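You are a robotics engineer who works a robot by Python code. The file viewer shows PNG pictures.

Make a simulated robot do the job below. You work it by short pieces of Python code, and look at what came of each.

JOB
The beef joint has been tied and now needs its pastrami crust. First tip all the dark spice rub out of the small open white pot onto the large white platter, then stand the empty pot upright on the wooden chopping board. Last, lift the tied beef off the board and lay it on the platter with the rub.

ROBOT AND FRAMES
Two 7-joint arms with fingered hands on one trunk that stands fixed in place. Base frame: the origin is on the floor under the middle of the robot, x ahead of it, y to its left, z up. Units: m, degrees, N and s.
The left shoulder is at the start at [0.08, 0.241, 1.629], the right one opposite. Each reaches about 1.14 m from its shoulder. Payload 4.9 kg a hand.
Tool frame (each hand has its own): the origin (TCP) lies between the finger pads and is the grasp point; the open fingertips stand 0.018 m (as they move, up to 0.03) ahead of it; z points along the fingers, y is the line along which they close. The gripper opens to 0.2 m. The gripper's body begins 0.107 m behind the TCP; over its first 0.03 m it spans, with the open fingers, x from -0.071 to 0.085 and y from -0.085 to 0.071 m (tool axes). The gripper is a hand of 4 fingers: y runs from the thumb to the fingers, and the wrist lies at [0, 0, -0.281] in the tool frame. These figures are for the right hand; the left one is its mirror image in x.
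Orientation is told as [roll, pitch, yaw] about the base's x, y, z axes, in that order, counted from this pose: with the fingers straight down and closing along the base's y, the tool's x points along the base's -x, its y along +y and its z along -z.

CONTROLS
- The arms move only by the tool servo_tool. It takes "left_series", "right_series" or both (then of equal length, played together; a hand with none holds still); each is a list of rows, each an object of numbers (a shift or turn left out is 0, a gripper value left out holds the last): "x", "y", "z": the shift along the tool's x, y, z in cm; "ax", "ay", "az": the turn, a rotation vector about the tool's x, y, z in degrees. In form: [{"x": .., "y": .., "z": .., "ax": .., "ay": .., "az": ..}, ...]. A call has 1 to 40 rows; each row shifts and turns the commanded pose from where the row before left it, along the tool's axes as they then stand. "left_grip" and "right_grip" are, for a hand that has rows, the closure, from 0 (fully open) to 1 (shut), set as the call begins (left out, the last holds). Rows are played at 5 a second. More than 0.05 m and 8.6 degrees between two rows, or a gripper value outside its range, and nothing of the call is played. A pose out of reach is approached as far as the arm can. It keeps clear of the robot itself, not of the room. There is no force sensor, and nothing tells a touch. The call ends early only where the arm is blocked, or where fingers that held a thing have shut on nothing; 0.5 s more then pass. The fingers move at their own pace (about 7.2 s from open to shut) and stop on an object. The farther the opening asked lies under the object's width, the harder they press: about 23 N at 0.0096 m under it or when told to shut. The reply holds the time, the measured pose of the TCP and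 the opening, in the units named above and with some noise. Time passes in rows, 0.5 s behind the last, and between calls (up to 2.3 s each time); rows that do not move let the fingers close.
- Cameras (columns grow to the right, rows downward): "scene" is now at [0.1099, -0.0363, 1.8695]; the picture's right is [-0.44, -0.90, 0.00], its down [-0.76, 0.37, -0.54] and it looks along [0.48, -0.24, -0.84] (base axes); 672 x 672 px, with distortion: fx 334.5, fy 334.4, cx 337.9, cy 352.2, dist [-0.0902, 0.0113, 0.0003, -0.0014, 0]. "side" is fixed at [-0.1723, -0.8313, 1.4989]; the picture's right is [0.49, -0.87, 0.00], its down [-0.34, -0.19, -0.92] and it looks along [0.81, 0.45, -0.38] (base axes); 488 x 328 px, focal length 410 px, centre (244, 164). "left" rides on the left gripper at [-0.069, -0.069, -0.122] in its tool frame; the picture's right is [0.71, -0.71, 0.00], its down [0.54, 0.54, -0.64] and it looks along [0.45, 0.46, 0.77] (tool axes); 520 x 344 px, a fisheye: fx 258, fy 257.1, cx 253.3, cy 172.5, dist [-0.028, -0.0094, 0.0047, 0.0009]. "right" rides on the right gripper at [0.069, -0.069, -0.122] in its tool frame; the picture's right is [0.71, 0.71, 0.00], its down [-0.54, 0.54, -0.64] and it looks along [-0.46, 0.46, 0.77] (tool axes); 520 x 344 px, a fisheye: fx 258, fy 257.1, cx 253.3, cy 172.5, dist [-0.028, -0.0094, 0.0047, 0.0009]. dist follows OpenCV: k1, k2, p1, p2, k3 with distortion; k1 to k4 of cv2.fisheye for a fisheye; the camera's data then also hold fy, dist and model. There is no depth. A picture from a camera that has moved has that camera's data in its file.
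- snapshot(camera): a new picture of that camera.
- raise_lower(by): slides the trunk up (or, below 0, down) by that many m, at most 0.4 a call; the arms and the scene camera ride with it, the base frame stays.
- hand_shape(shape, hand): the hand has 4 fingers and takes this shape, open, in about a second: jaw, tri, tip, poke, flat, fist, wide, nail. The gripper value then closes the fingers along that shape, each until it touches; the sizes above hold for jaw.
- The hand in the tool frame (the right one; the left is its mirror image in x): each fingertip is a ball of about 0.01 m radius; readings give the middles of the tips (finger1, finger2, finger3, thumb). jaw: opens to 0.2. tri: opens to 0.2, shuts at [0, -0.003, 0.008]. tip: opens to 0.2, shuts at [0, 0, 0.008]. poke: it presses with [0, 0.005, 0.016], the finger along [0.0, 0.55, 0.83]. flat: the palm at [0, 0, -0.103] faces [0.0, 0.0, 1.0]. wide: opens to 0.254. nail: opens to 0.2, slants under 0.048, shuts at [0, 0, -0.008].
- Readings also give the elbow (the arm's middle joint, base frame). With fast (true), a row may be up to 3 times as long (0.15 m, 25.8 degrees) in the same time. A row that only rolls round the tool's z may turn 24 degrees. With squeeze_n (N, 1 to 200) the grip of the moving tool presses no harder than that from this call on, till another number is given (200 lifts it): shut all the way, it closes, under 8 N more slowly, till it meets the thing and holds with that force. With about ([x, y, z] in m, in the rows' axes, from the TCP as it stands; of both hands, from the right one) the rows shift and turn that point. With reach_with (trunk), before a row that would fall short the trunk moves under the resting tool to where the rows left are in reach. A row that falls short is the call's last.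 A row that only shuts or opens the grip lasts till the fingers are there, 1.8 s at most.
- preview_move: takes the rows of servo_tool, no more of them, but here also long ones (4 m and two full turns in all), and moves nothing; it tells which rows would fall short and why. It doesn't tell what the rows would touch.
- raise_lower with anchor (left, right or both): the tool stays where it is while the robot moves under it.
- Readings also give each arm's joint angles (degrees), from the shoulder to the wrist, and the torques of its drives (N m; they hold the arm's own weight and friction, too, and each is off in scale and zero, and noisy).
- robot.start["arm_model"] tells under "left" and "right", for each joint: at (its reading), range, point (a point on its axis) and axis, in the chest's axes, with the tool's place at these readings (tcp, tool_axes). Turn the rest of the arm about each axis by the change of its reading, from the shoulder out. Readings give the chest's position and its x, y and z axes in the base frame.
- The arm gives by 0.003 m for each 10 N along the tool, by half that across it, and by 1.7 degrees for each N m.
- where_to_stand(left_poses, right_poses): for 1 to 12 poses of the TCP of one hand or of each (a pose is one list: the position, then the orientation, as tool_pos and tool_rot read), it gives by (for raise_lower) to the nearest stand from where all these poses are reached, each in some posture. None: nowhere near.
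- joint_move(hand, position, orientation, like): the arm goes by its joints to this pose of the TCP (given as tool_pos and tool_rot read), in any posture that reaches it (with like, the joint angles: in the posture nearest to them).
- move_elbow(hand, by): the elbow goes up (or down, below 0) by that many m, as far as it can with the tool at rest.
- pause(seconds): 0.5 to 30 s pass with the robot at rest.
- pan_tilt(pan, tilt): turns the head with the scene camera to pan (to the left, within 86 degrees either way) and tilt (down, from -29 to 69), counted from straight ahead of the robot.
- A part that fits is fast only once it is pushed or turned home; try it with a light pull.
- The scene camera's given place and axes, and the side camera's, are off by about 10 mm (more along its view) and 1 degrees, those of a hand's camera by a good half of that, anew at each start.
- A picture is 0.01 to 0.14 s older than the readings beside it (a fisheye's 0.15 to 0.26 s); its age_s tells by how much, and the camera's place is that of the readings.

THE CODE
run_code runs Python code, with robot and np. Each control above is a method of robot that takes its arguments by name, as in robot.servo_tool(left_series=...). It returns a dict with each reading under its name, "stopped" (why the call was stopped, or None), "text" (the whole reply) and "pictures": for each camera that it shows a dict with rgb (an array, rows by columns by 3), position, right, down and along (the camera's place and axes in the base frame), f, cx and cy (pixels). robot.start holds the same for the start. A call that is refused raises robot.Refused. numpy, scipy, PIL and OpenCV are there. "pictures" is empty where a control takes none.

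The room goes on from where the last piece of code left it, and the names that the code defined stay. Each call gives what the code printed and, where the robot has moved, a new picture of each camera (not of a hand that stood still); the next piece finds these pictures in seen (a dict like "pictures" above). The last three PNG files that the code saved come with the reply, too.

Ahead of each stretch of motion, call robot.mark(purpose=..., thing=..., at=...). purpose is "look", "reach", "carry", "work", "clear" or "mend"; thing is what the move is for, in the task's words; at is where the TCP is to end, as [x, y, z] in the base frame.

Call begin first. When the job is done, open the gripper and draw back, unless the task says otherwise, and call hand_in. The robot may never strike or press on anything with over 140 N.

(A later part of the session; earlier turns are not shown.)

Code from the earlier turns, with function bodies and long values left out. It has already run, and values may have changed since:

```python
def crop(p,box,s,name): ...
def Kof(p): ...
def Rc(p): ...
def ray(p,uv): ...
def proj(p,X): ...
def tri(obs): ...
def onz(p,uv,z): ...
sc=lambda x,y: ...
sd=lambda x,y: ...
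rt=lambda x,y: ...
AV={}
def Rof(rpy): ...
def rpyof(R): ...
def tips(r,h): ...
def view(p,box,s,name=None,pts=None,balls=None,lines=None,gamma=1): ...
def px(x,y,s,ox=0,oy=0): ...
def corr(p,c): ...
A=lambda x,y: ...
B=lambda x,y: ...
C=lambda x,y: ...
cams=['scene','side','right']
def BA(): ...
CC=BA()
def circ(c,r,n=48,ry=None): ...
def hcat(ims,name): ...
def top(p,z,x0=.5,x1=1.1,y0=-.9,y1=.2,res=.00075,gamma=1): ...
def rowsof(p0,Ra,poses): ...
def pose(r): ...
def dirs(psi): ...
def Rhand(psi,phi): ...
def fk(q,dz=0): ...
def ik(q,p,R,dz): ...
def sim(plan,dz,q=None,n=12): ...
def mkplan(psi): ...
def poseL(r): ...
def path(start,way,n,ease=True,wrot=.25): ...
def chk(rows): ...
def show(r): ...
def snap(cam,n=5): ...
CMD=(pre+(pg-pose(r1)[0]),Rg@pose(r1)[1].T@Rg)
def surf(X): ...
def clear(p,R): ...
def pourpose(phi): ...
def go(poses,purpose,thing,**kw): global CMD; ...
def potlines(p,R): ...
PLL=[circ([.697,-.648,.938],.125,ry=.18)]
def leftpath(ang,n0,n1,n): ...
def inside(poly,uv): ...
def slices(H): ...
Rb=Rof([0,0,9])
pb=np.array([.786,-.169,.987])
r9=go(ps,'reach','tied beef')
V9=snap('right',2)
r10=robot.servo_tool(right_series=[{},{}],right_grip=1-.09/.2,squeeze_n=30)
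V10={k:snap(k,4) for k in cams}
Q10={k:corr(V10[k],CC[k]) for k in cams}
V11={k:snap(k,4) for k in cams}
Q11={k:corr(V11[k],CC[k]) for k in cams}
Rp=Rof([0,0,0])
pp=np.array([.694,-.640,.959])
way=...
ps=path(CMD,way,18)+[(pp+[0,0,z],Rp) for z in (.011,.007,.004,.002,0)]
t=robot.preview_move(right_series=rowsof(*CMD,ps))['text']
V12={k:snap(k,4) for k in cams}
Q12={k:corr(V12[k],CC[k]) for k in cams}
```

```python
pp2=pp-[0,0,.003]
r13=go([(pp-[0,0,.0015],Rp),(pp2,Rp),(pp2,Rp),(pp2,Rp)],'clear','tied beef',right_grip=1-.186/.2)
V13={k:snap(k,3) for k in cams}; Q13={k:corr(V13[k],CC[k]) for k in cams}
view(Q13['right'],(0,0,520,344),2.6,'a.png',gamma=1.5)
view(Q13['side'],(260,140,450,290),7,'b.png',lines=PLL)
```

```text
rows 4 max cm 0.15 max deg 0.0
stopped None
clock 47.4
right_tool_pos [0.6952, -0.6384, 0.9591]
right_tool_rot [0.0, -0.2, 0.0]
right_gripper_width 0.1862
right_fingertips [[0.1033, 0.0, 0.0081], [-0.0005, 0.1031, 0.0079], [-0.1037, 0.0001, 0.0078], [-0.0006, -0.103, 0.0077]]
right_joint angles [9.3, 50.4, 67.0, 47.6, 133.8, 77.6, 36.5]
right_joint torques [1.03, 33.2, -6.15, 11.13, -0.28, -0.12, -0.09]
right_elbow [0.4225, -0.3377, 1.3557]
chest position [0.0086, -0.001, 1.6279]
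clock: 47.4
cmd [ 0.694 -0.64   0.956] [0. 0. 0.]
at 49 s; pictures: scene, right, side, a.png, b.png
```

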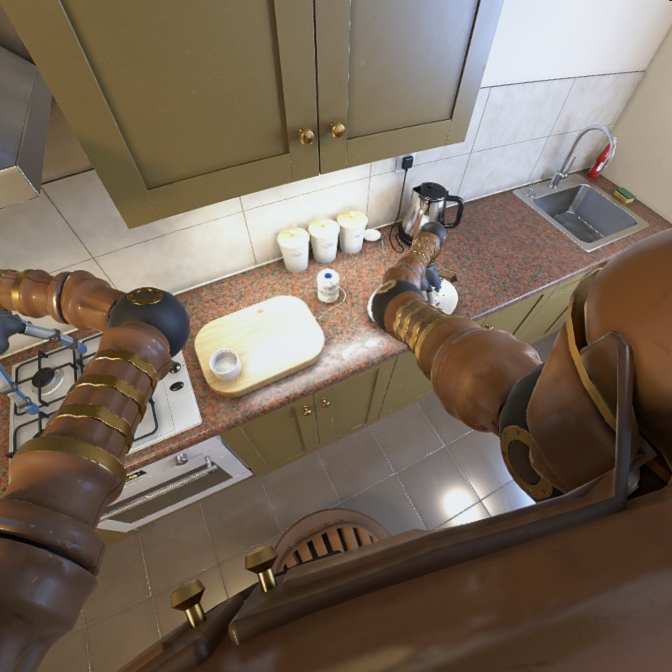

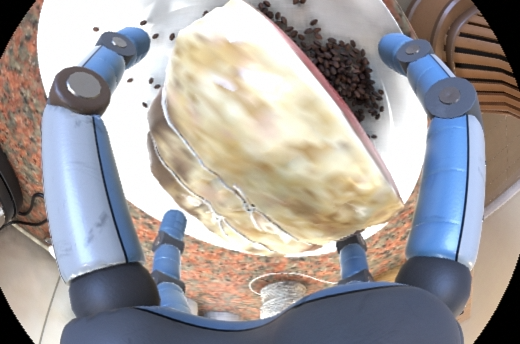

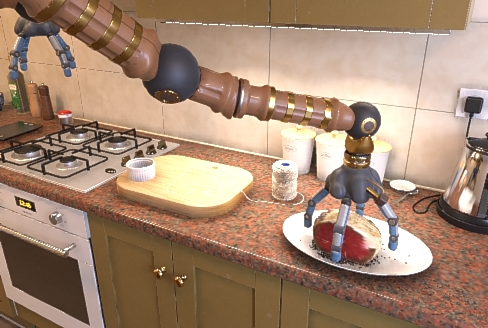

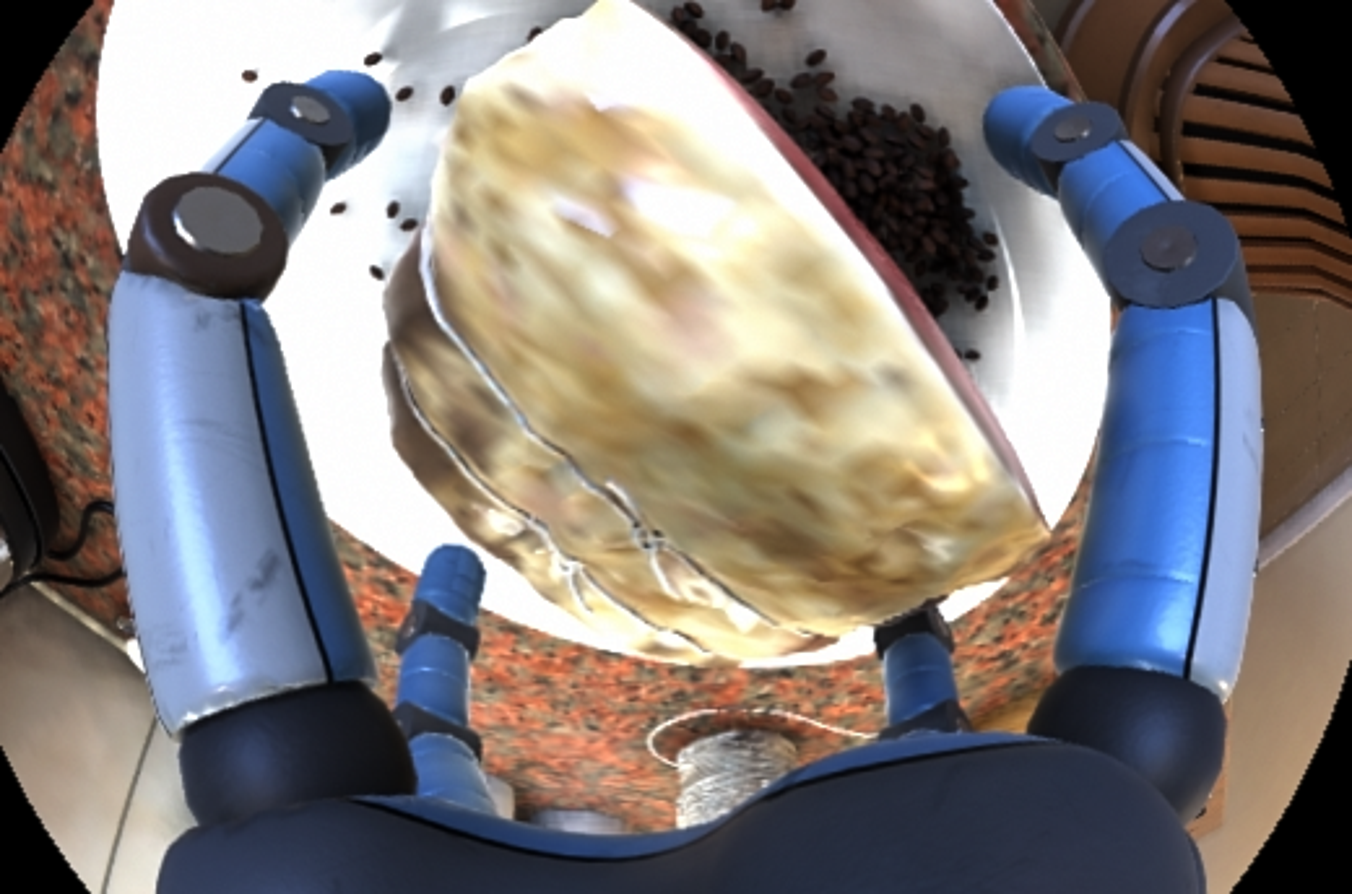

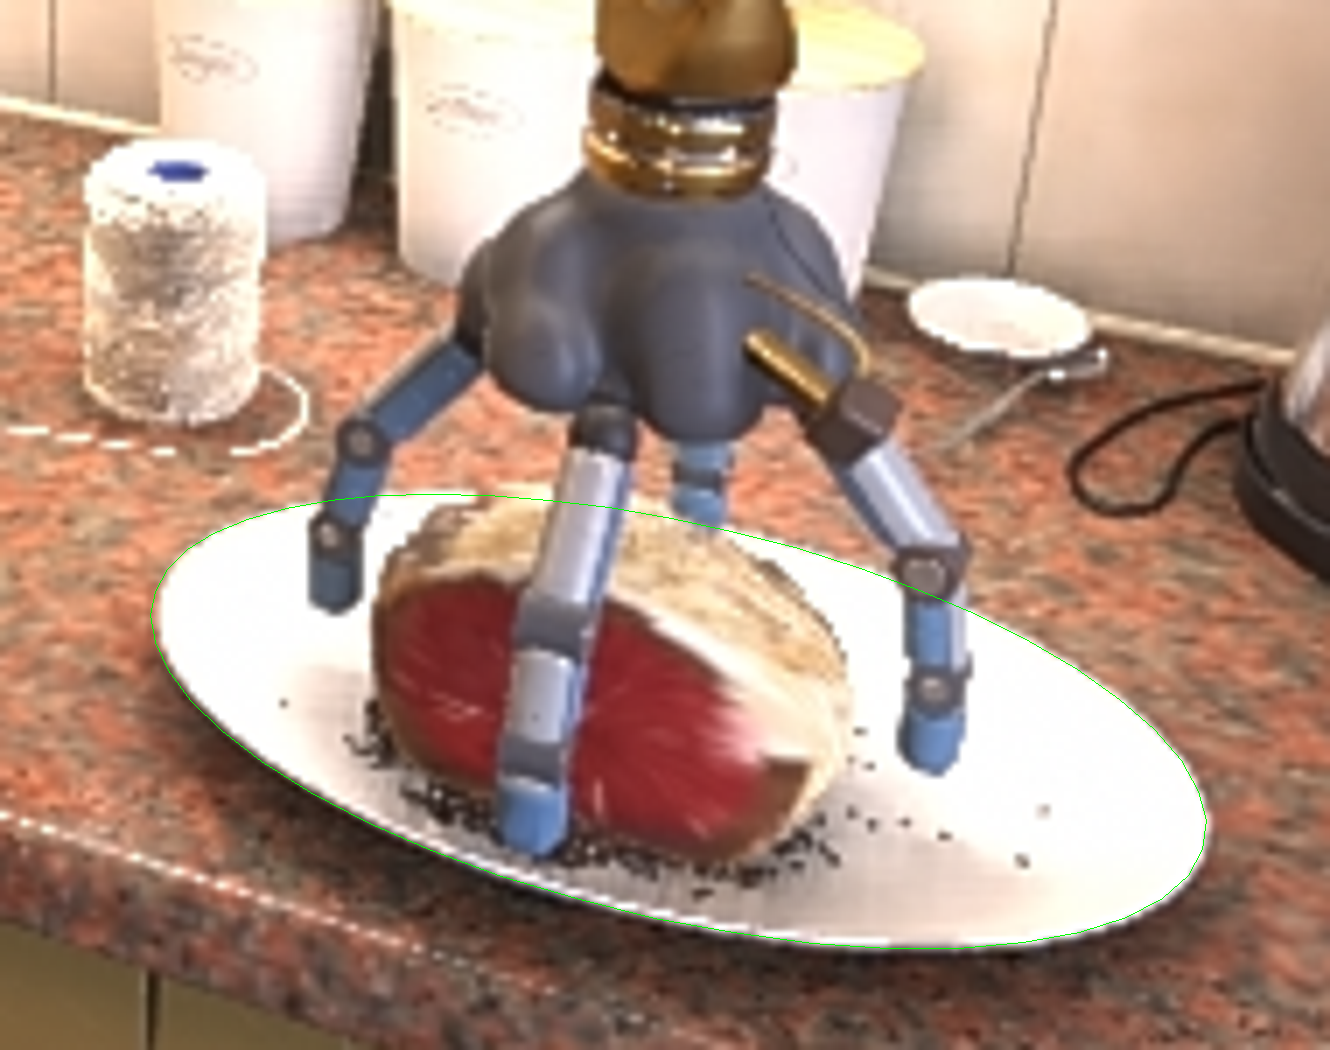

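```python
ps=path(CMD,[(pp2+[0,0,.09],Rp),(np.array([.66,-.645,1.12]),Rp),(np.array([.57,-.66,1.19]),Rp)],11)
t=robot.preview_move(right_series=rowsof(*CMD,ps))['text']; assert t.startswith('every'),t
r14=go(ps,'clear','tied beef',right_grip=0)
V14={k:snap(k,6) for k in cams}; Q14={k:corr(V14[k],CC[k]) for k in cams}
view(Q14['right'],(0,0,520,344),2.8,'a.png',gamma=1.3)
view(Q14['side'],(100,120,460,320),4,'b.png')
df=np.abs(V14['side']['rgb'].astype(int)-AV['side']['rgb']).clip(0,85).astype(np.uint8)*3
hcat([view(Q14['scene'],(195,335,255,395),10),view(dict(Q14['side'],rgb=df),(240,190,470,320),4.5)],'c.png')
```

```text
rows 11 max cm 3.74 max deg 0.0
stopped None
clock 53.7
right_tool_pos [0.5688, -0.6583, 1.1929]
right_tool_rot [0.1, -0.3, 0.0]
right_gripper_width 0.1988
right_fingertips [[0.1094, 0.0002, 0.008], [0.0001, 0.1096, 0.0076], [-0.1102, 0.0006, 0.0084], [0.0001, -0.1099, 0.0081]]
right_joint angles [-3.8, 60.6, 78.6, 92.9, 120.1, 101.2, 6.9]
right_joint torques [0.96, 28.3, -10.67, 8.74, -0.18, -0.05, -0.1]
right_elbow [0.4763, -0.2545, 1.4175]
chest position [0.0085, -0.001, 1.6284]
clock: 53.7
cmd [ 0.57 -0.66  1.19] [0. 0. 0.]
at 56 s; pictures: scene, right, side, a.png, b.png, c.png
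```

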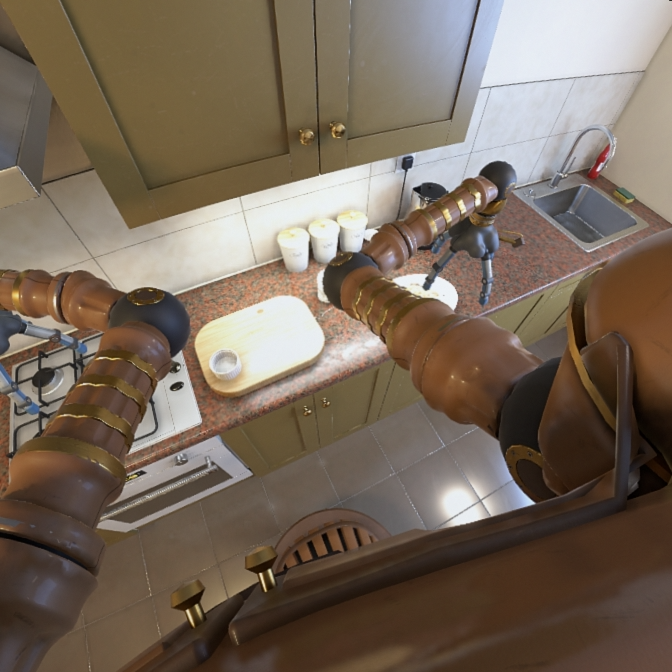

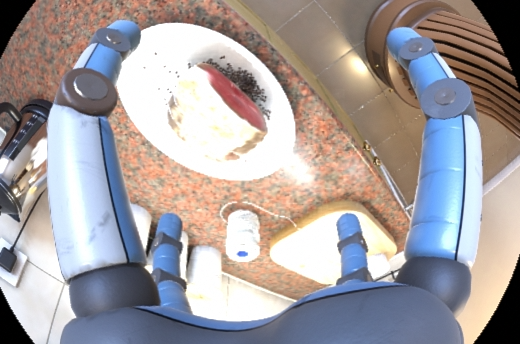

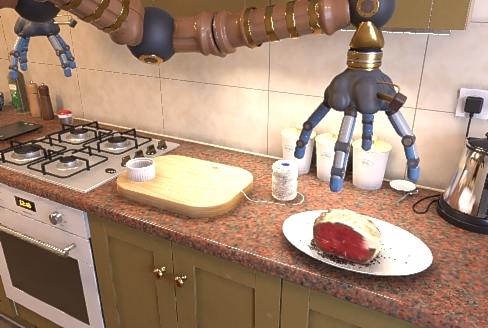

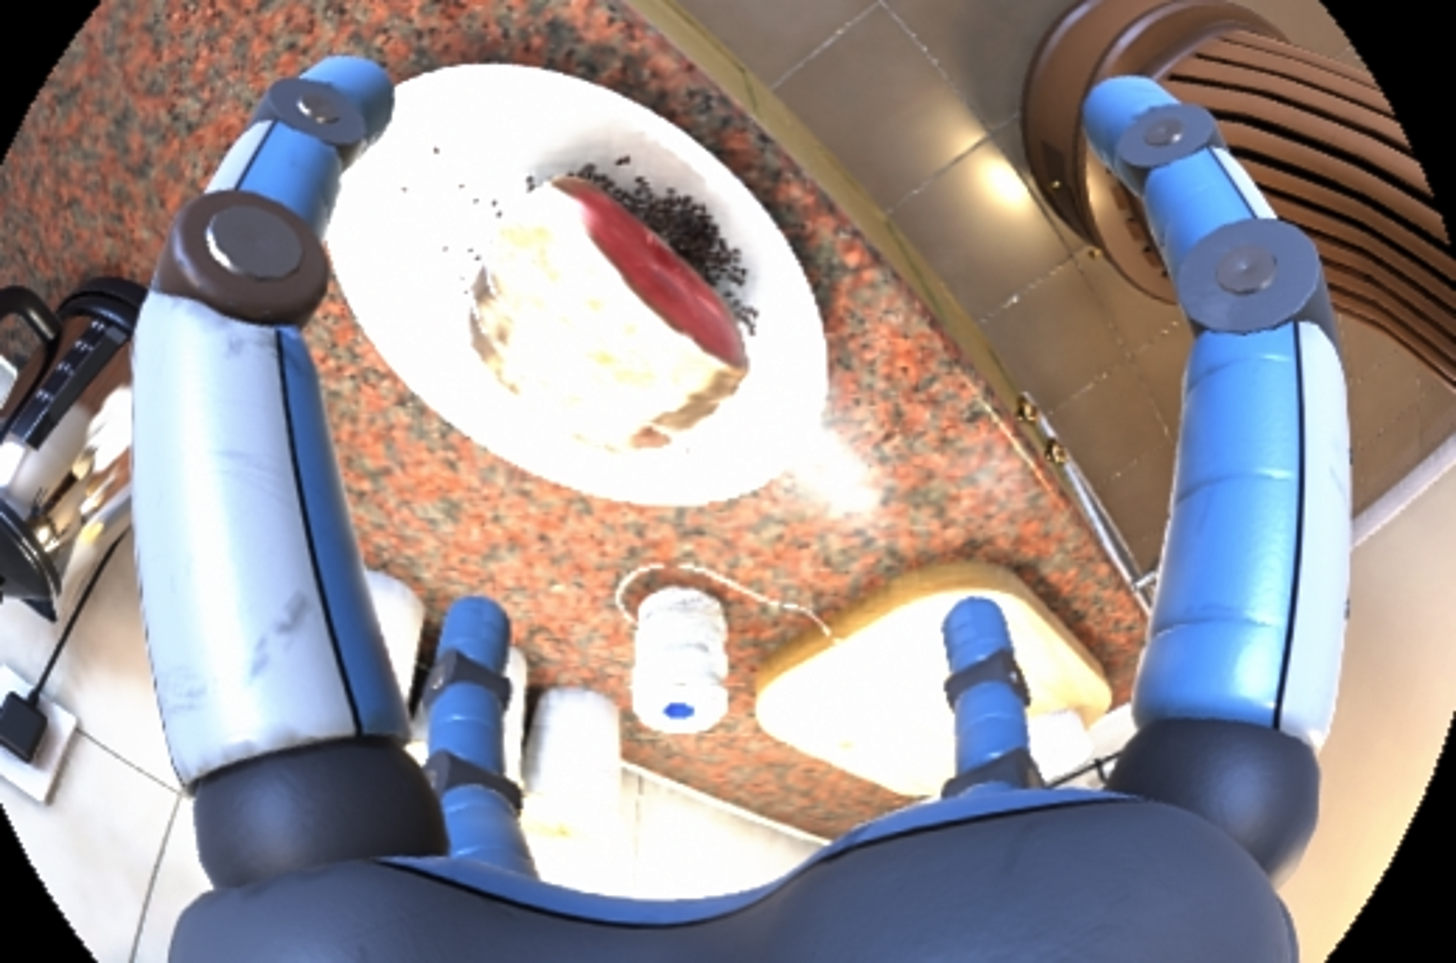

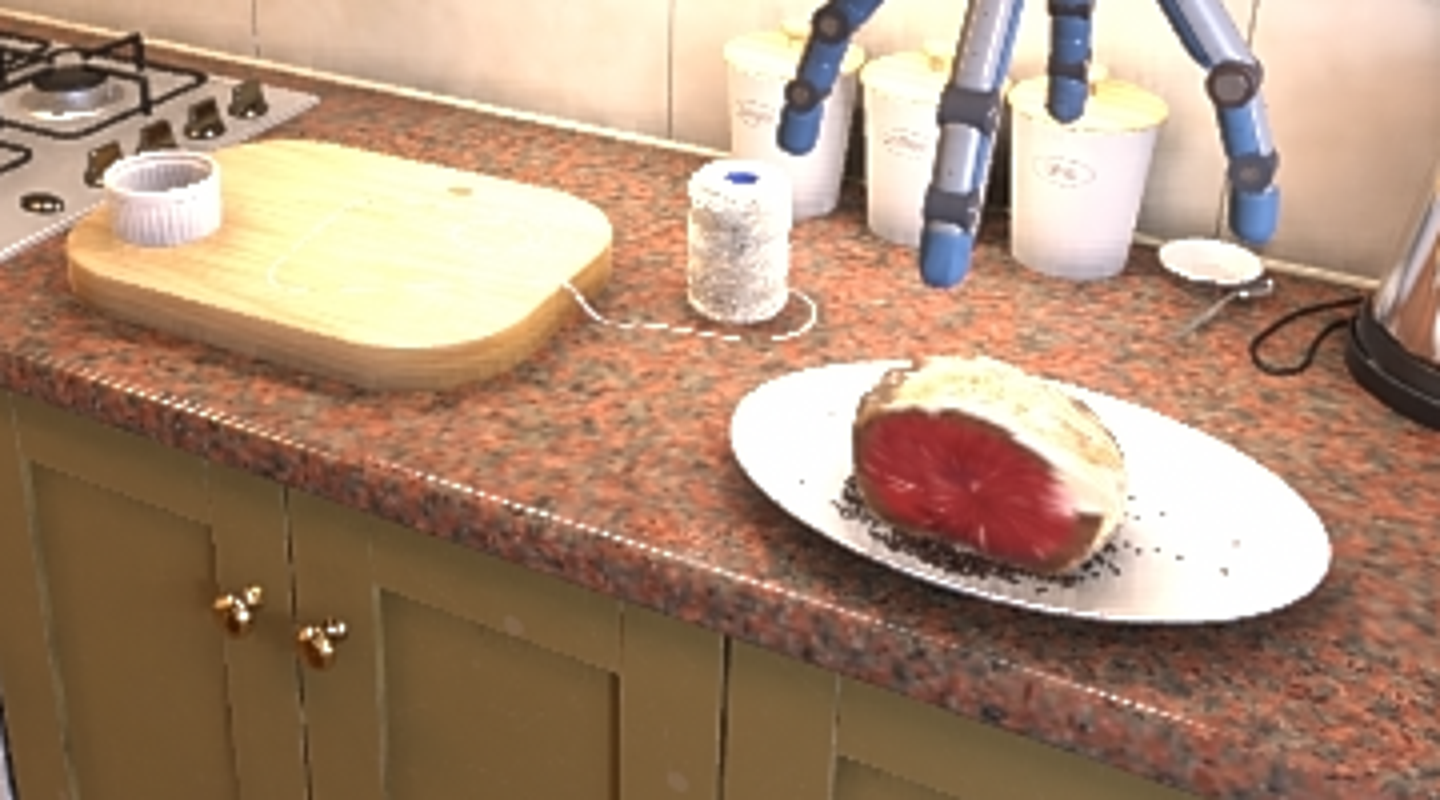

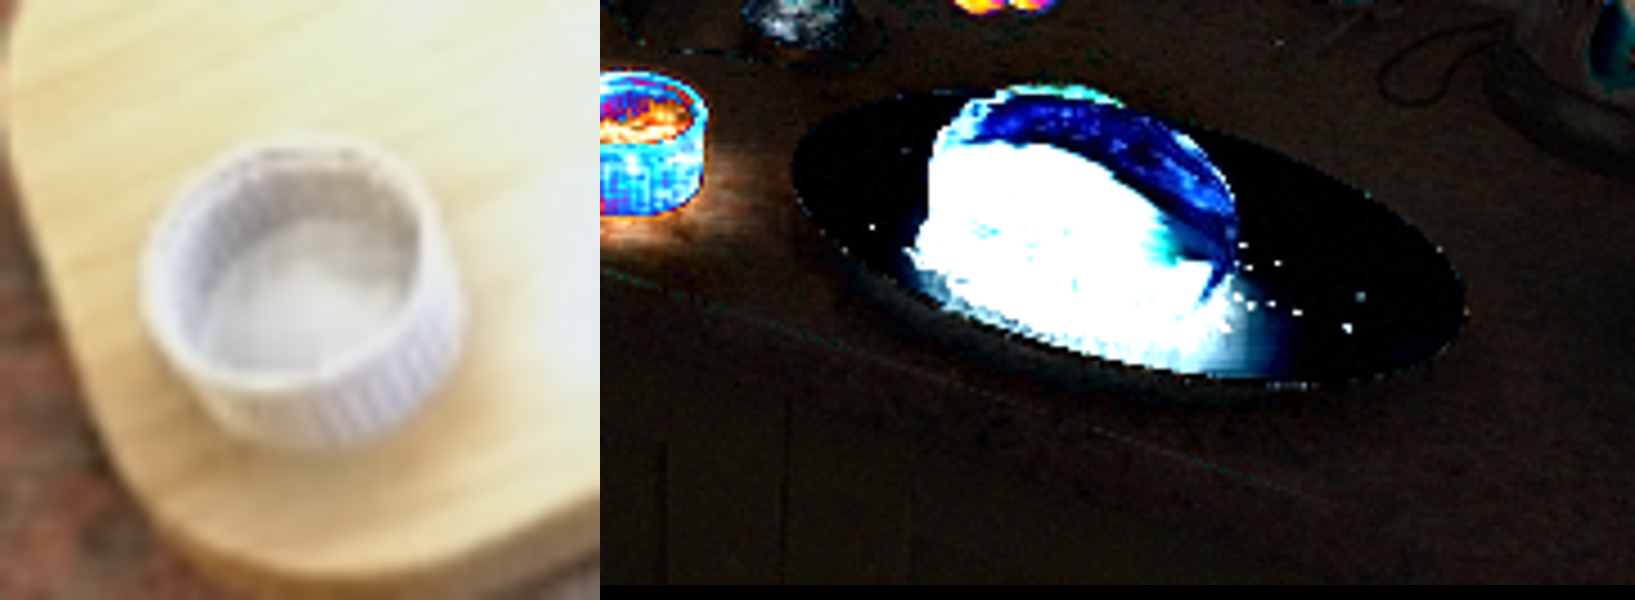

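Request:
hand_in()

```text
Handed in.
```

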